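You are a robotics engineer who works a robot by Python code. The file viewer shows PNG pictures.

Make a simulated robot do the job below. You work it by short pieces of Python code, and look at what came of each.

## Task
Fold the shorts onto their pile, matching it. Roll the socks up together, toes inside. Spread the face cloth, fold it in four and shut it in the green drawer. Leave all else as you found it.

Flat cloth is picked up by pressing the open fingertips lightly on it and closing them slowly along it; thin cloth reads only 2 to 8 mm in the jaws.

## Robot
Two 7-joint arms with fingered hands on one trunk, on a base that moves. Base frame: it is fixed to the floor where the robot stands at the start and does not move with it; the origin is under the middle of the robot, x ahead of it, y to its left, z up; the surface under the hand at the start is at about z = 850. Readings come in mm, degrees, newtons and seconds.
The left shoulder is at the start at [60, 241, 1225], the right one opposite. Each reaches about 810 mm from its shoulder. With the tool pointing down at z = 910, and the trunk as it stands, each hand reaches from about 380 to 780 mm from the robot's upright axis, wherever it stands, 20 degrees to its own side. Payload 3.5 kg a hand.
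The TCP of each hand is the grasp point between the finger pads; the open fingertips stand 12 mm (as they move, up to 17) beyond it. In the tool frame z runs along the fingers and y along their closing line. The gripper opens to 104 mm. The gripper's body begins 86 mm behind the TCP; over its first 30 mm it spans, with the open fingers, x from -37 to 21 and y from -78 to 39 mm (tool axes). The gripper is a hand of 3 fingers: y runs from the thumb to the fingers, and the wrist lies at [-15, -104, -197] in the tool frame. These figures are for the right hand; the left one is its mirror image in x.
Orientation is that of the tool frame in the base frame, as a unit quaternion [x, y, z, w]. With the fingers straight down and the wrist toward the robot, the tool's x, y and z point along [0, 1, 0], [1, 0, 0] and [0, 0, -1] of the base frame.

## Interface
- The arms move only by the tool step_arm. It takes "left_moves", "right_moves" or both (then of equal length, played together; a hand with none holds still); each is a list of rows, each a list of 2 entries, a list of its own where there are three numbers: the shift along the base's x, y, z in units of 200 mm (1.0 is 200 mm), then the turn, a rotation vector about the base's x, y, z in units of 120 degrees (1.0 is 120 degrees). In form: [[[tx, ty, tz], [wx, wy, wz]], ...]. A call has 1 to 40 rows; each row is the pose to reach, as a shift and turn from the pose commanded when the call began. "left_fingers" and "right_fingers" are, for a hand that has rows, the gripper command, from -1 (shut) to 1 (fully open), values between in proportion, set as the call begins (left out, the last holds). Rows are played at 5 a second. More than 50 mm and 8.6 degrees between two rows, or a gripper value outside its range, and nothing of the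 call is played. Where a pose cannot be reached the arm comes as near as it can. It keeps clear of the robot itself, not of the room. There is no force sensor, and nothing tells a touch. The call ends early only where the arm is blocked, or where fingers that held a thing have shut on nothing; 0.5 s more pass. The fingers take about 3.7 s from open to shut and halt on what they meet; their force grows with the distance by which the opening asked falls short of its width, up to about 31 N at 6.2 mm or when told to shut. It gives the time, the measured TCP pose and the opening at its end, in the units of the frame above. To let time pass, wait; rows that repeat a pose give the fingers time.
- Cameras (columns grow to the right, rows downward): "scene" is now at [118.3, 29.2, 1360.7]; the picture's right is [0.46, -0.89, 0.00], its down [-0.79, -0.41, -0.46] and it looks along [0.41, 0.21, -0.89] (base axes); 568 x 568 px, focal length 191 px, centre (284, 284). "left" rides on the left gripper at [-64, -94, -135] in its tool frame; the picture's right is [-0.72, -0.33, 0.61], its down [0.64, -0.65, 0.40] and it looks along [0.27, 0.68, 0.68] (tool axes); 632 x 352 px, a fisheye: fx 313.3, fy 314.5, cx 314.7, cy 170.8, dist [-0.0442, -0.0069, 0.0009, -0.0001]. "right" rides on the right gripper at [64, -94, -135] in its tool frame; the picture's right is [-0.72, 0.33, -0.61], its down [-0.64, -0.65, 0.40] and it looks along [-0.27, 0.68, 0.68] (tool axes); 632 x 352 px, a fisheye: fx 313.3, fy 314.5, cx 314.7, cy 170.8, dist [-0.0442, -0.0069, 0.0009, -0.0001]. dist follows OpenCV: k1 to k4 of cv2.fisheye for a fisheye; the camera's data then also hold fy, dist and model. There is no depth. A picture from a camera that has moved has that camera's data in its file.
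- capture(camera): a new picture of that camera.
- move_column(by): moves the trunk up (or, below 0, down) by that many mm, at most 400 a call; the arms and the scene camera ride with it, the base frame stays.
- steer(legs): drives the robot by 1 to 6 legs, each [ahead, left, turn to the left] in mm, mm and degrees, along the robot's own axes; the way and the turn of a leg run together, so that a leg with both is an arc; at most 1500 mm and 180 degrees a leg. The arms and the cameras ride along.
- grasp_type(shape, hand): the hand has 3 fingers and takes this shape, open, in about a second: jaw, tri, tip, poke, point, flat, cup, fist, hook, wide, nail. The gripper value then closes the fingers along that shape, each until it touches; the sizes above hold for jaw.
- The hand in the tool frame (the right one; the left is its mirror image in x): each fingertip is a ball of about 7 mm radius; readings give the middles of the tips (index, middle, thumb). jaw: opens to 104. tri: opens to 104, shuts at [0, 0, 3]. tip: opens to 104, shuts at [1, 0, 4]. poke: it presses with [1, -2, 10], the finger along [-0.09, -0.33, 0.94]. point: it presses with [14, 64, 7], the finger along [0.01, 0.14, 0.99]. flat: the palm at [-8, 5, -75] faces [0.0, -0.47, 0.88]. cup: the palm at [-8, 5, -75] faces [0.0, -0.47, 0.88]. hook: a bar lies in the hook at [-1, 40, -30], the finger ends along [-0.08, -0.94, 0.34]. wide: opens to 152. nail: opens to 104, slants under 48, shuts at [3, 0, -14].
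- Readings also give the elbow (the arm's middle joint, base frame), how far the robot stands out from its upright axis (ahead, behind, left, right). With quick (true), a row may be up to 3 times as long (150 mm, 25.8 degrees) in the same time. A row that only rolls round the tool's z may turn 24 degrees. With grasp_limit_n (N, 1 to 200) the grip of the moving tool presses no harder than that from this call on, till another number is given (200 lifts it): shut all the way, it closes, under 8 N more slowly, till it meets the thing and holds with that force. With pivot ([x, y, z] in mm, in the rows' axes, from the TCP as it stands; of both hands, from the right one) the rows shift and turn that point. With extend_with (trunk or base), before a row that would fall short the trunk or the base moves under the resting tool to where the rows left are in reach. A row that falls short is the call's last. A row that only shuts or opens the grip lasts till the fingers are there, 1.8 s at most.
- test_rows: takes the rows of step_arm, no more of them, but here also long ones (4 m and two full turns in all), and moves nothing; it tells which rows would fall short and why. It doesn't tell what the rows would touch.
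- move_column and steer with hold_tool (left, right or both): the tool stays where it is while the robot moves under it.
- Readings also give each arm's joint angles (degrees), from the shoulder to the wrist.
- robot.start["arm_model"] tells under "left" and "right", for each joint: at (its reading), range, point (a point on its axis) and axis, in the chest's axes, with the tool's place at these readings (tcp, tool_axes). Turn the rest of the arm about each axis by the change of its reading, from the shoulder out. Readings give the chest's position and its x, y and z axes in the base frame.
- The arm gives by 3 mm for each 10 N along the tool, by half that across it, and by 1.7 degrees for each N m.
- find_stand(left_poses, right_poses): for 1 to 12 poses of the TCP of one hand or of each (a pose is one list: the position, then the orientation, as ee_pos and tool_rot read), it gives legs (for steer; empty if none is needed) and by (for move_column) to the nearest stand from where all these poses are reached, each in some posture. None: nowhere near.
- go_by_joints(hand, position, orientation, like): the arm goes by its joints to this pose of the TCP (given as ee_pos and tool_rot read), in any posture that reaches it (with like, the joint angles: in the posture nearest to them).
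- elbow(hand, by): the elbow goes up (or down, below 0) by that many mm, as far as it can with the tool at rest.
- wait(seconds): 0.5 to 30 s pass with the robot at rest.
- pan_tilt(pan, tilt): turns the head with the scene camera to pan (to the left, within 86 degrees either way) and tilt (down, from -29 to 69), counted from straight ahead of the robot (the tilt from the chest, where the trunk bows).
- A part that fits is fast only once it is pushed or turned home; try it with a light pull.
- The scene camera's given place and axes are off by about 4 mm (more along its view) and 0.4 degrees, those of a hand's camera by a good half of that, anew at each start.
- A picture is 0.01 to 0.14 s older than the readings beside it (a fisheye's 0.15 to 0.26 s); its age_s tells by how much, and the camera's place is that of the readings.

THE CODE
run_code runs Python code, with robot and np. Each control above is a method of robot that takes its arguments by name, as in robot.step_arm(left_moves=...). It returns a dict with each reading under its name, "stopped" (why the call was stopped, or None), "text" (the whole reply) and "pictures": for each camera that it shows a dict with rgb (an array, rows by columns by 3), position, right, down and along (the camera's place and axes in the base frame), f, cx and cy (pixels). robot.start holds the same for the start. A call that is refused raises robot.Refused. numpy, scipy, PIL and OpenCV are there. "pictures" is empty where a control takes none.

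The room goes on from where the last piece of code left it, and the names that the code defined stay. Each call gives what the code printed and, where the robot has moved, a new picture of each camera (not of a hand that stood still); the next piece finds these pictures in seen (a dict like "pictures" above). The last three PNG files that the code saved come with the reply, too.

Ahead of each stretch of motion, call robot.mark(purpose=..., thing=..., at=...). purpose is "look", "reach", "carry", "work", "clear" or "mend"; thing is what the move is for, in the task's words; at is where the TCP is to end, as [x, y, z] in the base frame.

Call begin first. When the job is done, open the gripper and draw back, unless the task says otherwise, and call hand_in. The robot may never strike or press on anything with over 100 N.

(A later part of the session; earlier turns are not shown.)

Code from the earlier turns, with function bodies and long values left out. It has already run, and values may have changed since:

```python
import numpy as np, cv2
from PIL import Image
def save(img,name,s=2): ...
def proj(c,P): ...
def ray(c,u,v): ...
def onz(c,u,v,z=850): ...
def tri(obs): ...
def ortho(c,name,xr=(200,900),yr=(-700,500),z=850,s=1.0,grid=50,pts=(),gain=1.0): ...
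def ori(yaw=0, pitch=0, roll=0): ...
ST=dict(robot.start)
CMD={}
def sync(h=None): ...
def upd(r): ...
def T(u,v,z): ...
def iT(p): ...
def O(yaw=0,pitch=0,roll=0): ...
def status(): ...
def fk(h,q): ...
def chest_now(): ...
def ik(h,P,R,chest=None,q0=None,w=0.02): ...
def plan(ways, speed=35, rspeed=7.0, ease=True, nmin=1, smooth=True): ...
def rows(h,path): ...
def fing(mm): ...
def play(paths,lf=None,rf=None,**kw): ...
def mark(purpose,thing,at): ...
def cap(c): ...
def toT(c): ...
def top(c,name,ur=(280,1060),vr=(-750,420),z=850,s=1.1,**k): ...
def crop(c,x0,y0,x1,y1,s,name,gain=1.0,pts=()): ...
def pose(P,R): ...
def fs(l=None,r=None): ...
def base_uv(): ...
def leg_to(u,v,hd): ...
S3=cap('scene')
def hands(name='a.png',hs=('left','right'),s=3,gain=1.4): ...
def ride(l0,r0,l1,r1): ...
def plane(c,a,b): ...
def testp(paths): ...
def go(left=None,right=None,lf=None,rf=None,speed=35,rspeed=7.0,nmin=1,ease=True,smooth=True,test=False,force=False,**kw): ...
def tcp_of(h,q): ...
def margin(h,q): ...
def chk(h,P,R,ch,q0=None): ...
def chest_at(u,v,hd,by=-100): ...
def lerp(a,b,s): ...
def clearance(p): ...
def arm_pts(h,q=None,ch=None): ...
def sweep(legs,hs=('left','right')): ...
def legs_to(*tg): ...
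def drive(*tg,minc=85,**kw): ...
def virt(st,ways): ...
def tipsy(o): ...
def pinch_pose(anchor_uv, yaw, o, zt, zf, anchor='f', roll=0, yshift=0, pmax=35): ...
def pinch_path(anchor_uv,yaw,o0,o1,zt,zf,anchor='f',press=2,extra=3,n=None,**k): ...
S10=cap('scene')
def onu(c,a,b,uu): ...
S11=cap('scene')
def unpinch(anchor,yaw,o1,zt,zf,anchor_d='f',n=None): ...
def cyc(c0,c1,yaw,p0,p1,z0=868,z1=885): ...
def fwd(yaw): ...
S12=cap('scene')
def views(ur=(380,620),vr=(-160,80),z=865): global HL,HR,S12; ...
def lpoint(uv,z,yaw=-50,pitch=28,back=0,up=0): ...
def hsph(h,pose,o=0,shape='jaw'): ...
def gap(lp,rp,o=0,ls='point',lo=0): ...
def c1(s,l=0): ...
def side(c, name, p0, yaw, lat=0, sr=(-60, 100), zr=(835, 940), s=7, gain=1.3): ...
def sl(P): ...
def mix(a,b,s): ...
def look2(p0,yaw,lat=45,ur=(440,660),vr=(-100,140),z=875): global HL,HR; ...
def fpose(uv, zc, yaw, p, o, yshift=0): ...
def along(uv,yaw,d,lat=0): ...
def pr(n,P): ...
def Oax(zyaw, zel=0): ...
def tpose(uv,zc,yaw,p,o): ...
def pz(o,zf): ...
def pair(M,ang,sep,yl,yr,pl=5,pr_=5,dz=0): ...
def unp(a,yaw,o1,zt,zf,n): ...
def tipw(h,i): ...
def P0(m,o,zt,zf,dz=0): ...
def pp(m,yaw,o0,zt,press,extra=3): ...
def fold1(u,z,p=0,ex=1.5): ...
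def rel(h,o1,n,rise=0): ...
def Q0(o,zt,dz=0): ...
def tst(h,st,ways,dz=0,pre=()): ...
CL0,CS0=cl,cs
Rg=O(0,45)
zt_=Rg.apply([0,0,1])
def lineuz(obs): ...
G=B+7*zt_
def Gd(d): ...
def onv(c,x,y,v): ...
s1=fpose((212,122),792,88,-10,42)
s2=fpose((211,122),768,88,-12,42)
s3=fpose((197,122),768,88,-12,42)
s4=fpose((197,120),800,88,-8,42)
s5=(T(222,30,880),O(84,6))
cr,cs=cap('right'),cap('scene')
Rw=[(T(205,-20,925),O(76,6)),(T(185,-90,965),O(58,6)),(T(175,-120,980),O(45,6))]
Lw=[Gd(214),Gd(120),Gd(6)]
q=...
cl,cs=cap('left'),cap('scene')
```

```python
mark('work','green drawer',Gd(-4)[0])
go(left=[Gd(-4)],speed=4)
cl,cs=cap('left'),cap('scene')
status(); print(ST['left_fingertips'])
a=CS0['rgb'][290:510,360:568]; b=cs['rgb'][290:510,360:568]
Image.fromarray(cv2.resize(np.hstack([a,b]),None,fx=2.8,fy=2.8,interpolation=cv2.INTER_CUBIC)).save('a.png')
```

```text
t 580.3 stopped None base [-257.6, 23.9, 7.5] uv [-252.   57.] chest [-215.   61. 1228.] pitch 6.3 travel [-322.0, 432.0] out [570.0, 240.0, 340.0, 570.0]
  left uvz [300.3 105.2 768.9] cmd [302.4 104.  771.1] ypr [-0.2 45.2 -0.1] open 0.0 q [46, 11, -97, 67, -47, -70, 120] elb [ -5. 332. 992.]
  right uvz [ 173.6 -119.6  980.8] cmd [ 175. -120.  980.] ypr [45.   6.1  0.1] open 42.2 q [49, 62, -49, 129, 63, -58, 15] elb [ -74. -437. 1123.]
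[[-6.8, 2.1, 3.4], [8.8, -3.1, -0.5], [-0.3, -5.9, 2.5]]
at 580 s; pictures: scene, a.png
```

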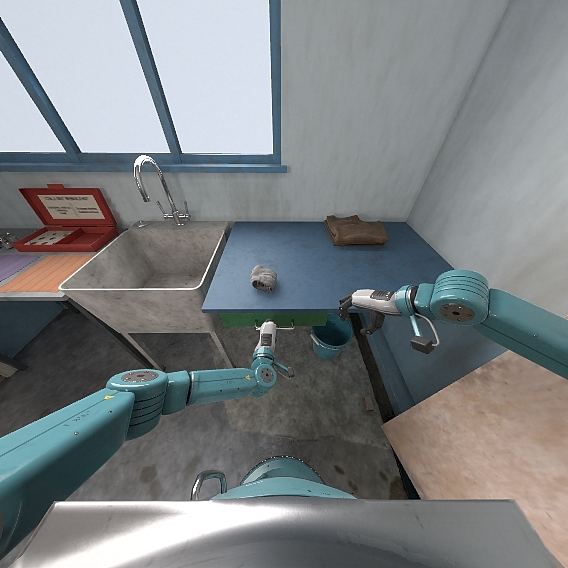

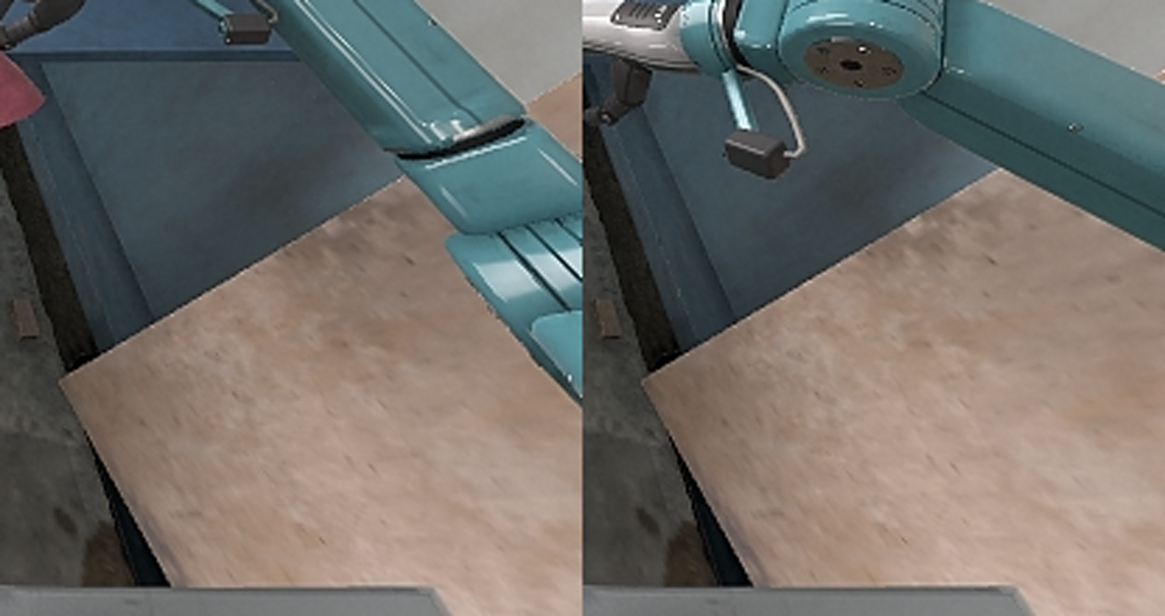

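```python
mark('clear','green drawer',T(195,170,960))
r=play({'left':[Gd(-0.5)]*7},lf=36)
print(ST['left_opening'],ST['left_fingertips'],iT(ST['left_ee_pos']))
go(left=[(G-55*zt_,Rg),(T(215,135,890),O(-3,40)),(T(195,170,970),O(-10,30))],speed=[12,22,26],lf=50)
cl,cr,cs=cap('left'),cap('right'),cap('scene')
status()
a=CS0['rgb'][200:350,190:400]; b=cs['rgb'][200:350,190:400]
Image.fromarray(cv2.resize(np.vstack([a,b]),None,fx=4,fy=4,interpolation=cv2.INTER_CUBIC)).save('a.png')
```

```text
33.3 [[-5.7, 25.2, 3.4], [10.0, 24.5, 4.0], [0.4, -25.6, 2.8]] [298.75619498 104.19590185 771.3       ]
t 585.6 stopped None base [-257.4, 23.9, 7.5] uv [-252.   57.] chest [-215.   61. 1228.] pitch 6.3 travel [-322.0, 432.0] out [500.0, 240.0, 500.0, 570.0]
  left uvz [195.7 170.3 970.7] cmd [195. 170. 970.] ypr [-10.2  30.2   0.2] open 49.9 q [61, 46, -88, 138, -11, -83, 84] elb [  -6.  498. 1094.]
  right uvz [ 173.9 -119.9  980.4] cmd [ 175. -120.  980.] ypr [45.   6.1  0.1] open 42.2 q [49, 62, -49, 129, 63, -58, 15] elb [ -74. -437. 1122.]
at 586 s; pictures: scene, left, a.png
```

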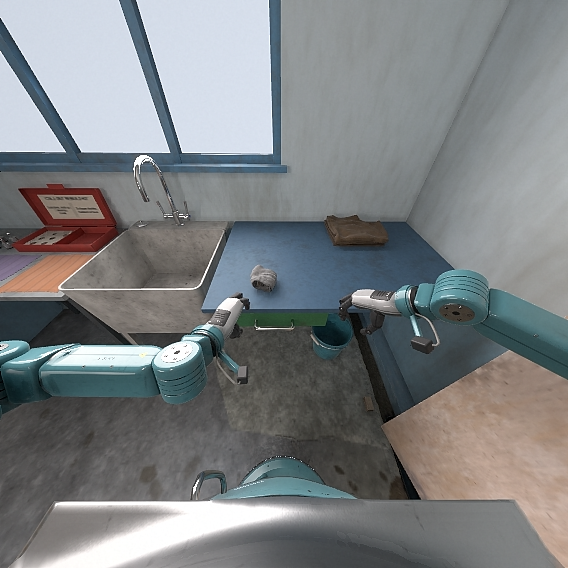

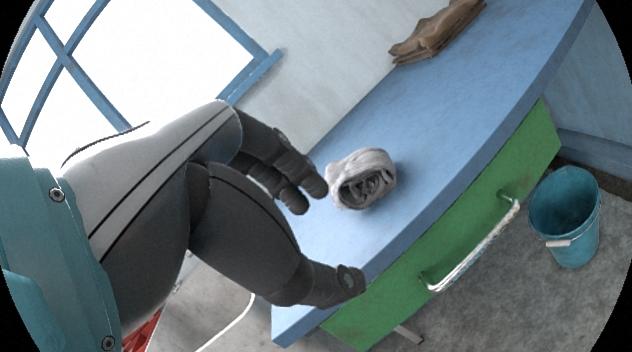

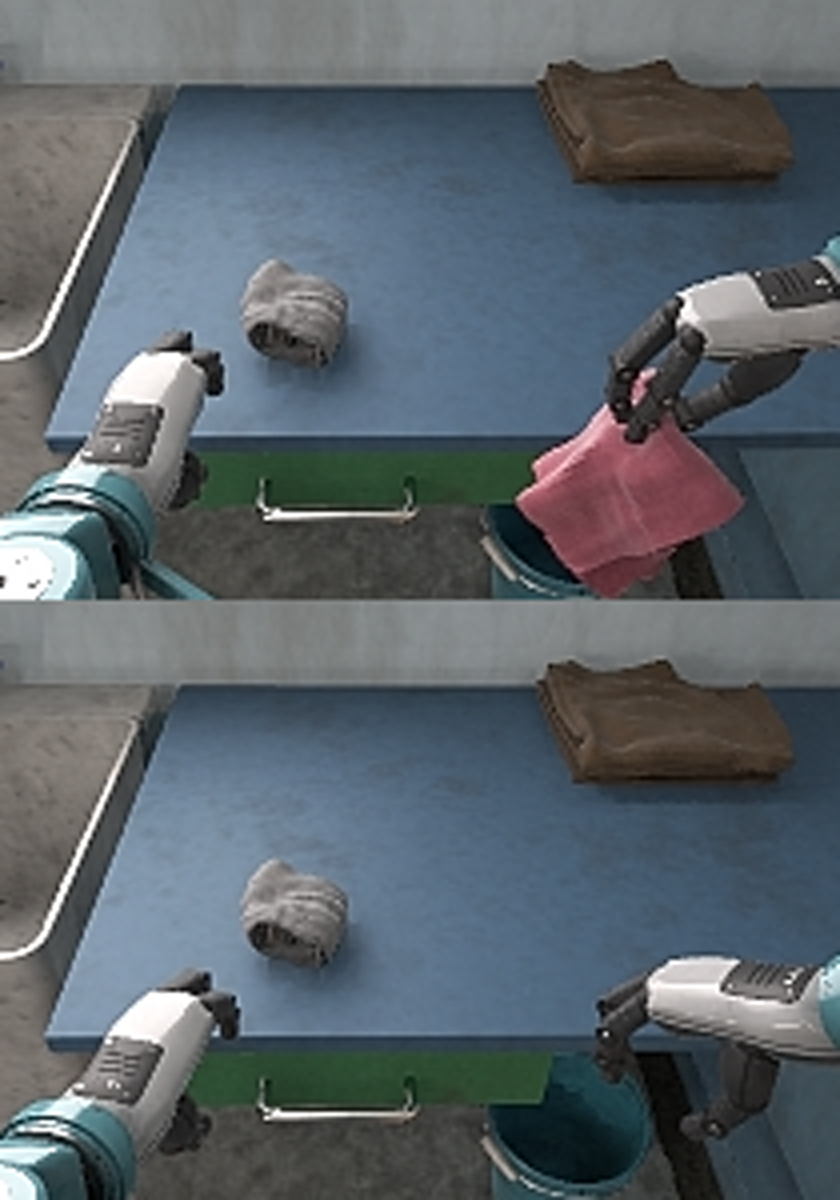

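```python
top(cs,'a.png',ur=(680,1080),vr=(-560,-130),z=900,s=2,gain=1.7)
top(S12,'b.png',ur=(680,1080),vr=(-560,-130),z=880,s=2,gain=1.7)
crop(cl,315,0,505,225,4.5,'c.png',gain=1.2)
```

```text
at 586 s; pictures: a.png, b.png, c.png
```

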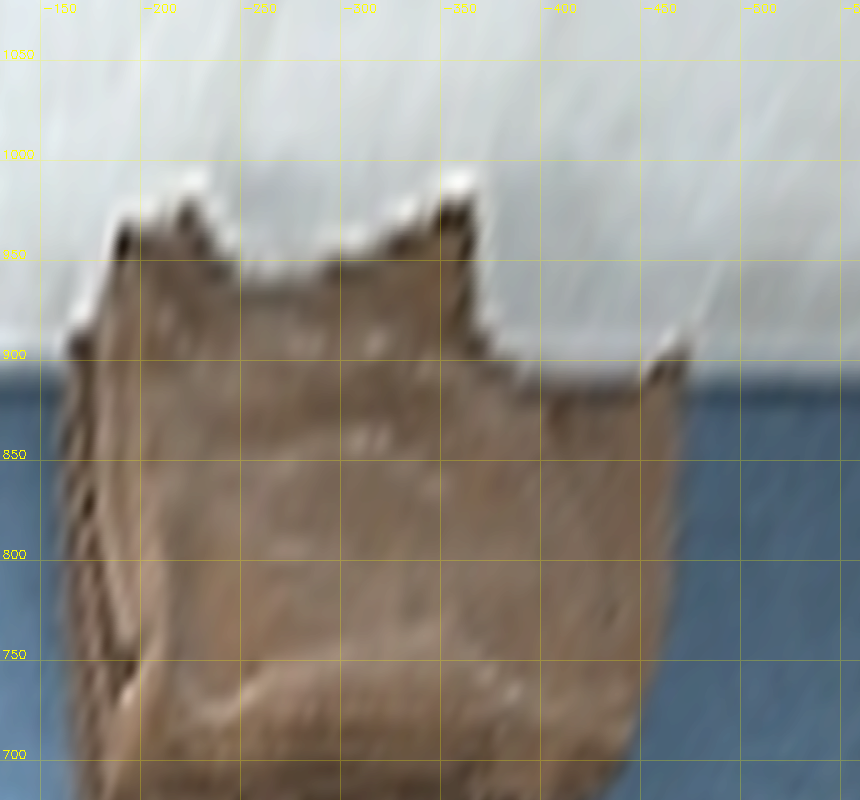

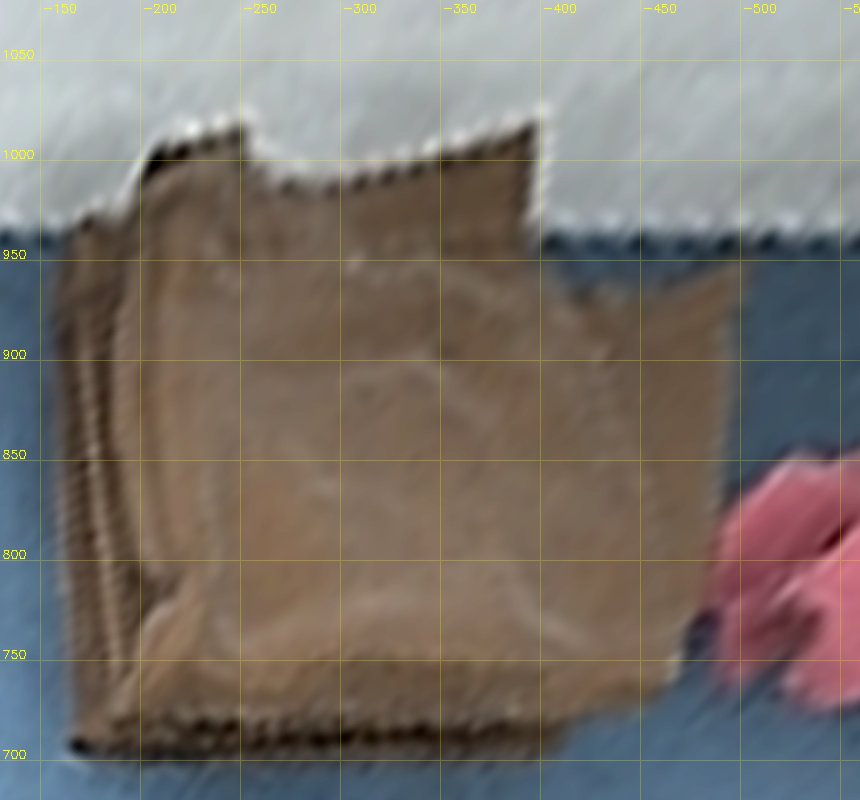

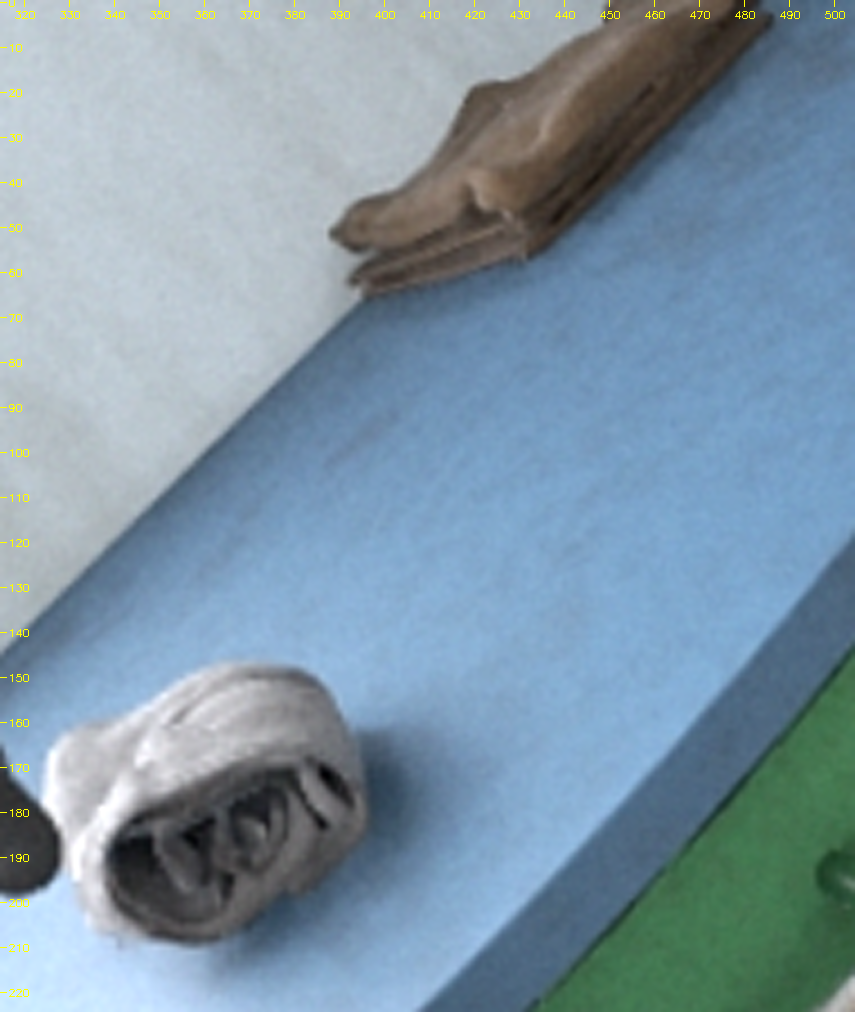

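```python
ims=[]
for c,z in ((S3,872),(S10,872),(S11,885),(S12,885)):
    top(c,'t.png',ur=(680,1080),vr=(-560,-130),z=z,s=1.3,gain=1.7); ims.append(np.array(Image.open('t.png')))
Image.fromarray(np.vstack([np.hstack(ims[:2]),np.hstack(ims[2:])])).save('a.png')
```

```text
at 586 s; pictures: t.png, a.png
```

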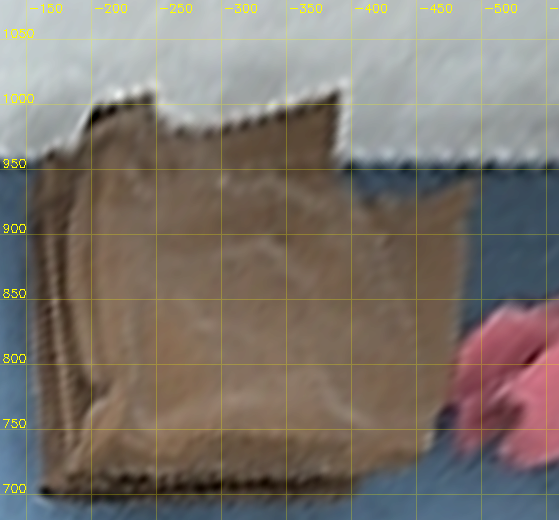

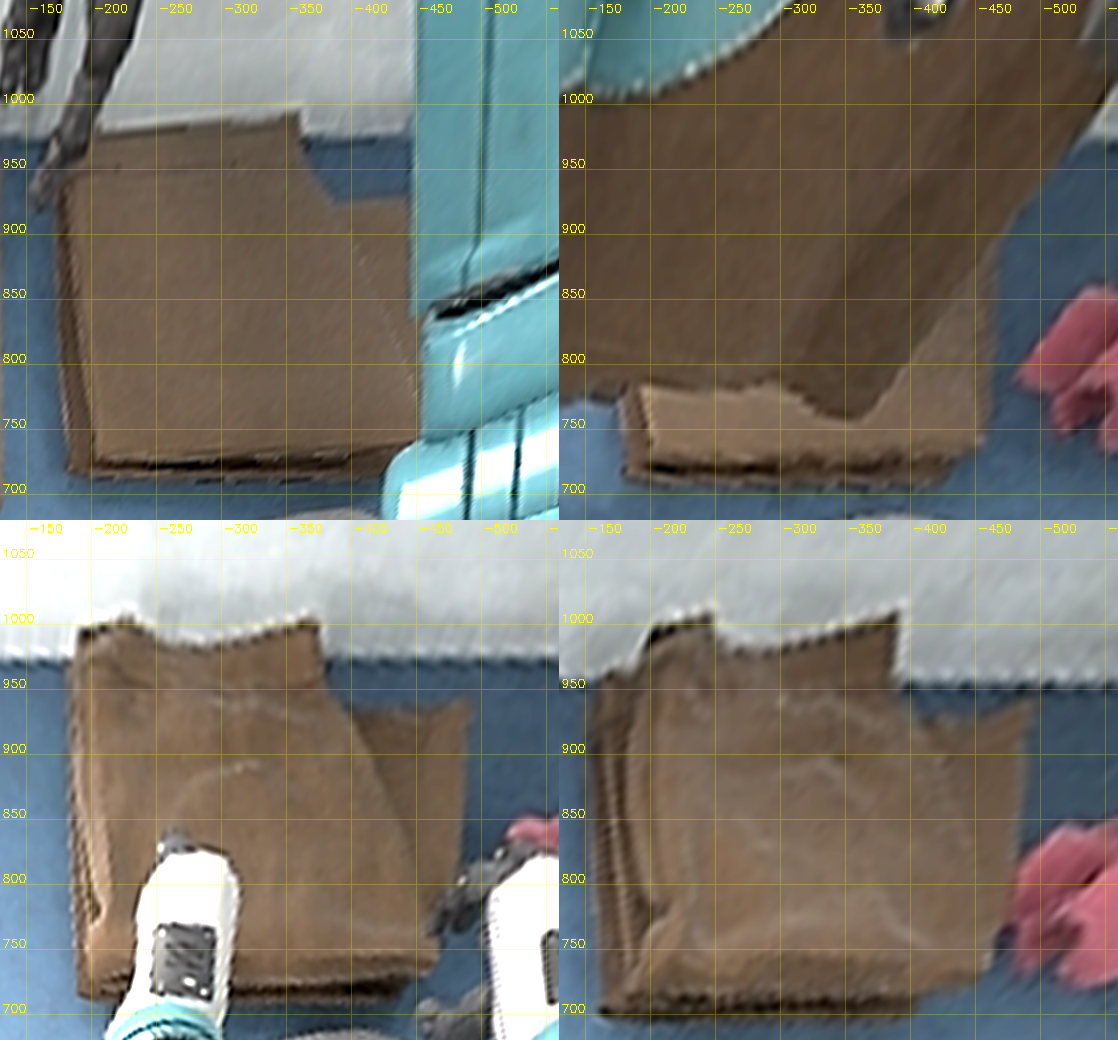

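Request:
hand_in()

```text
Handed in.
```

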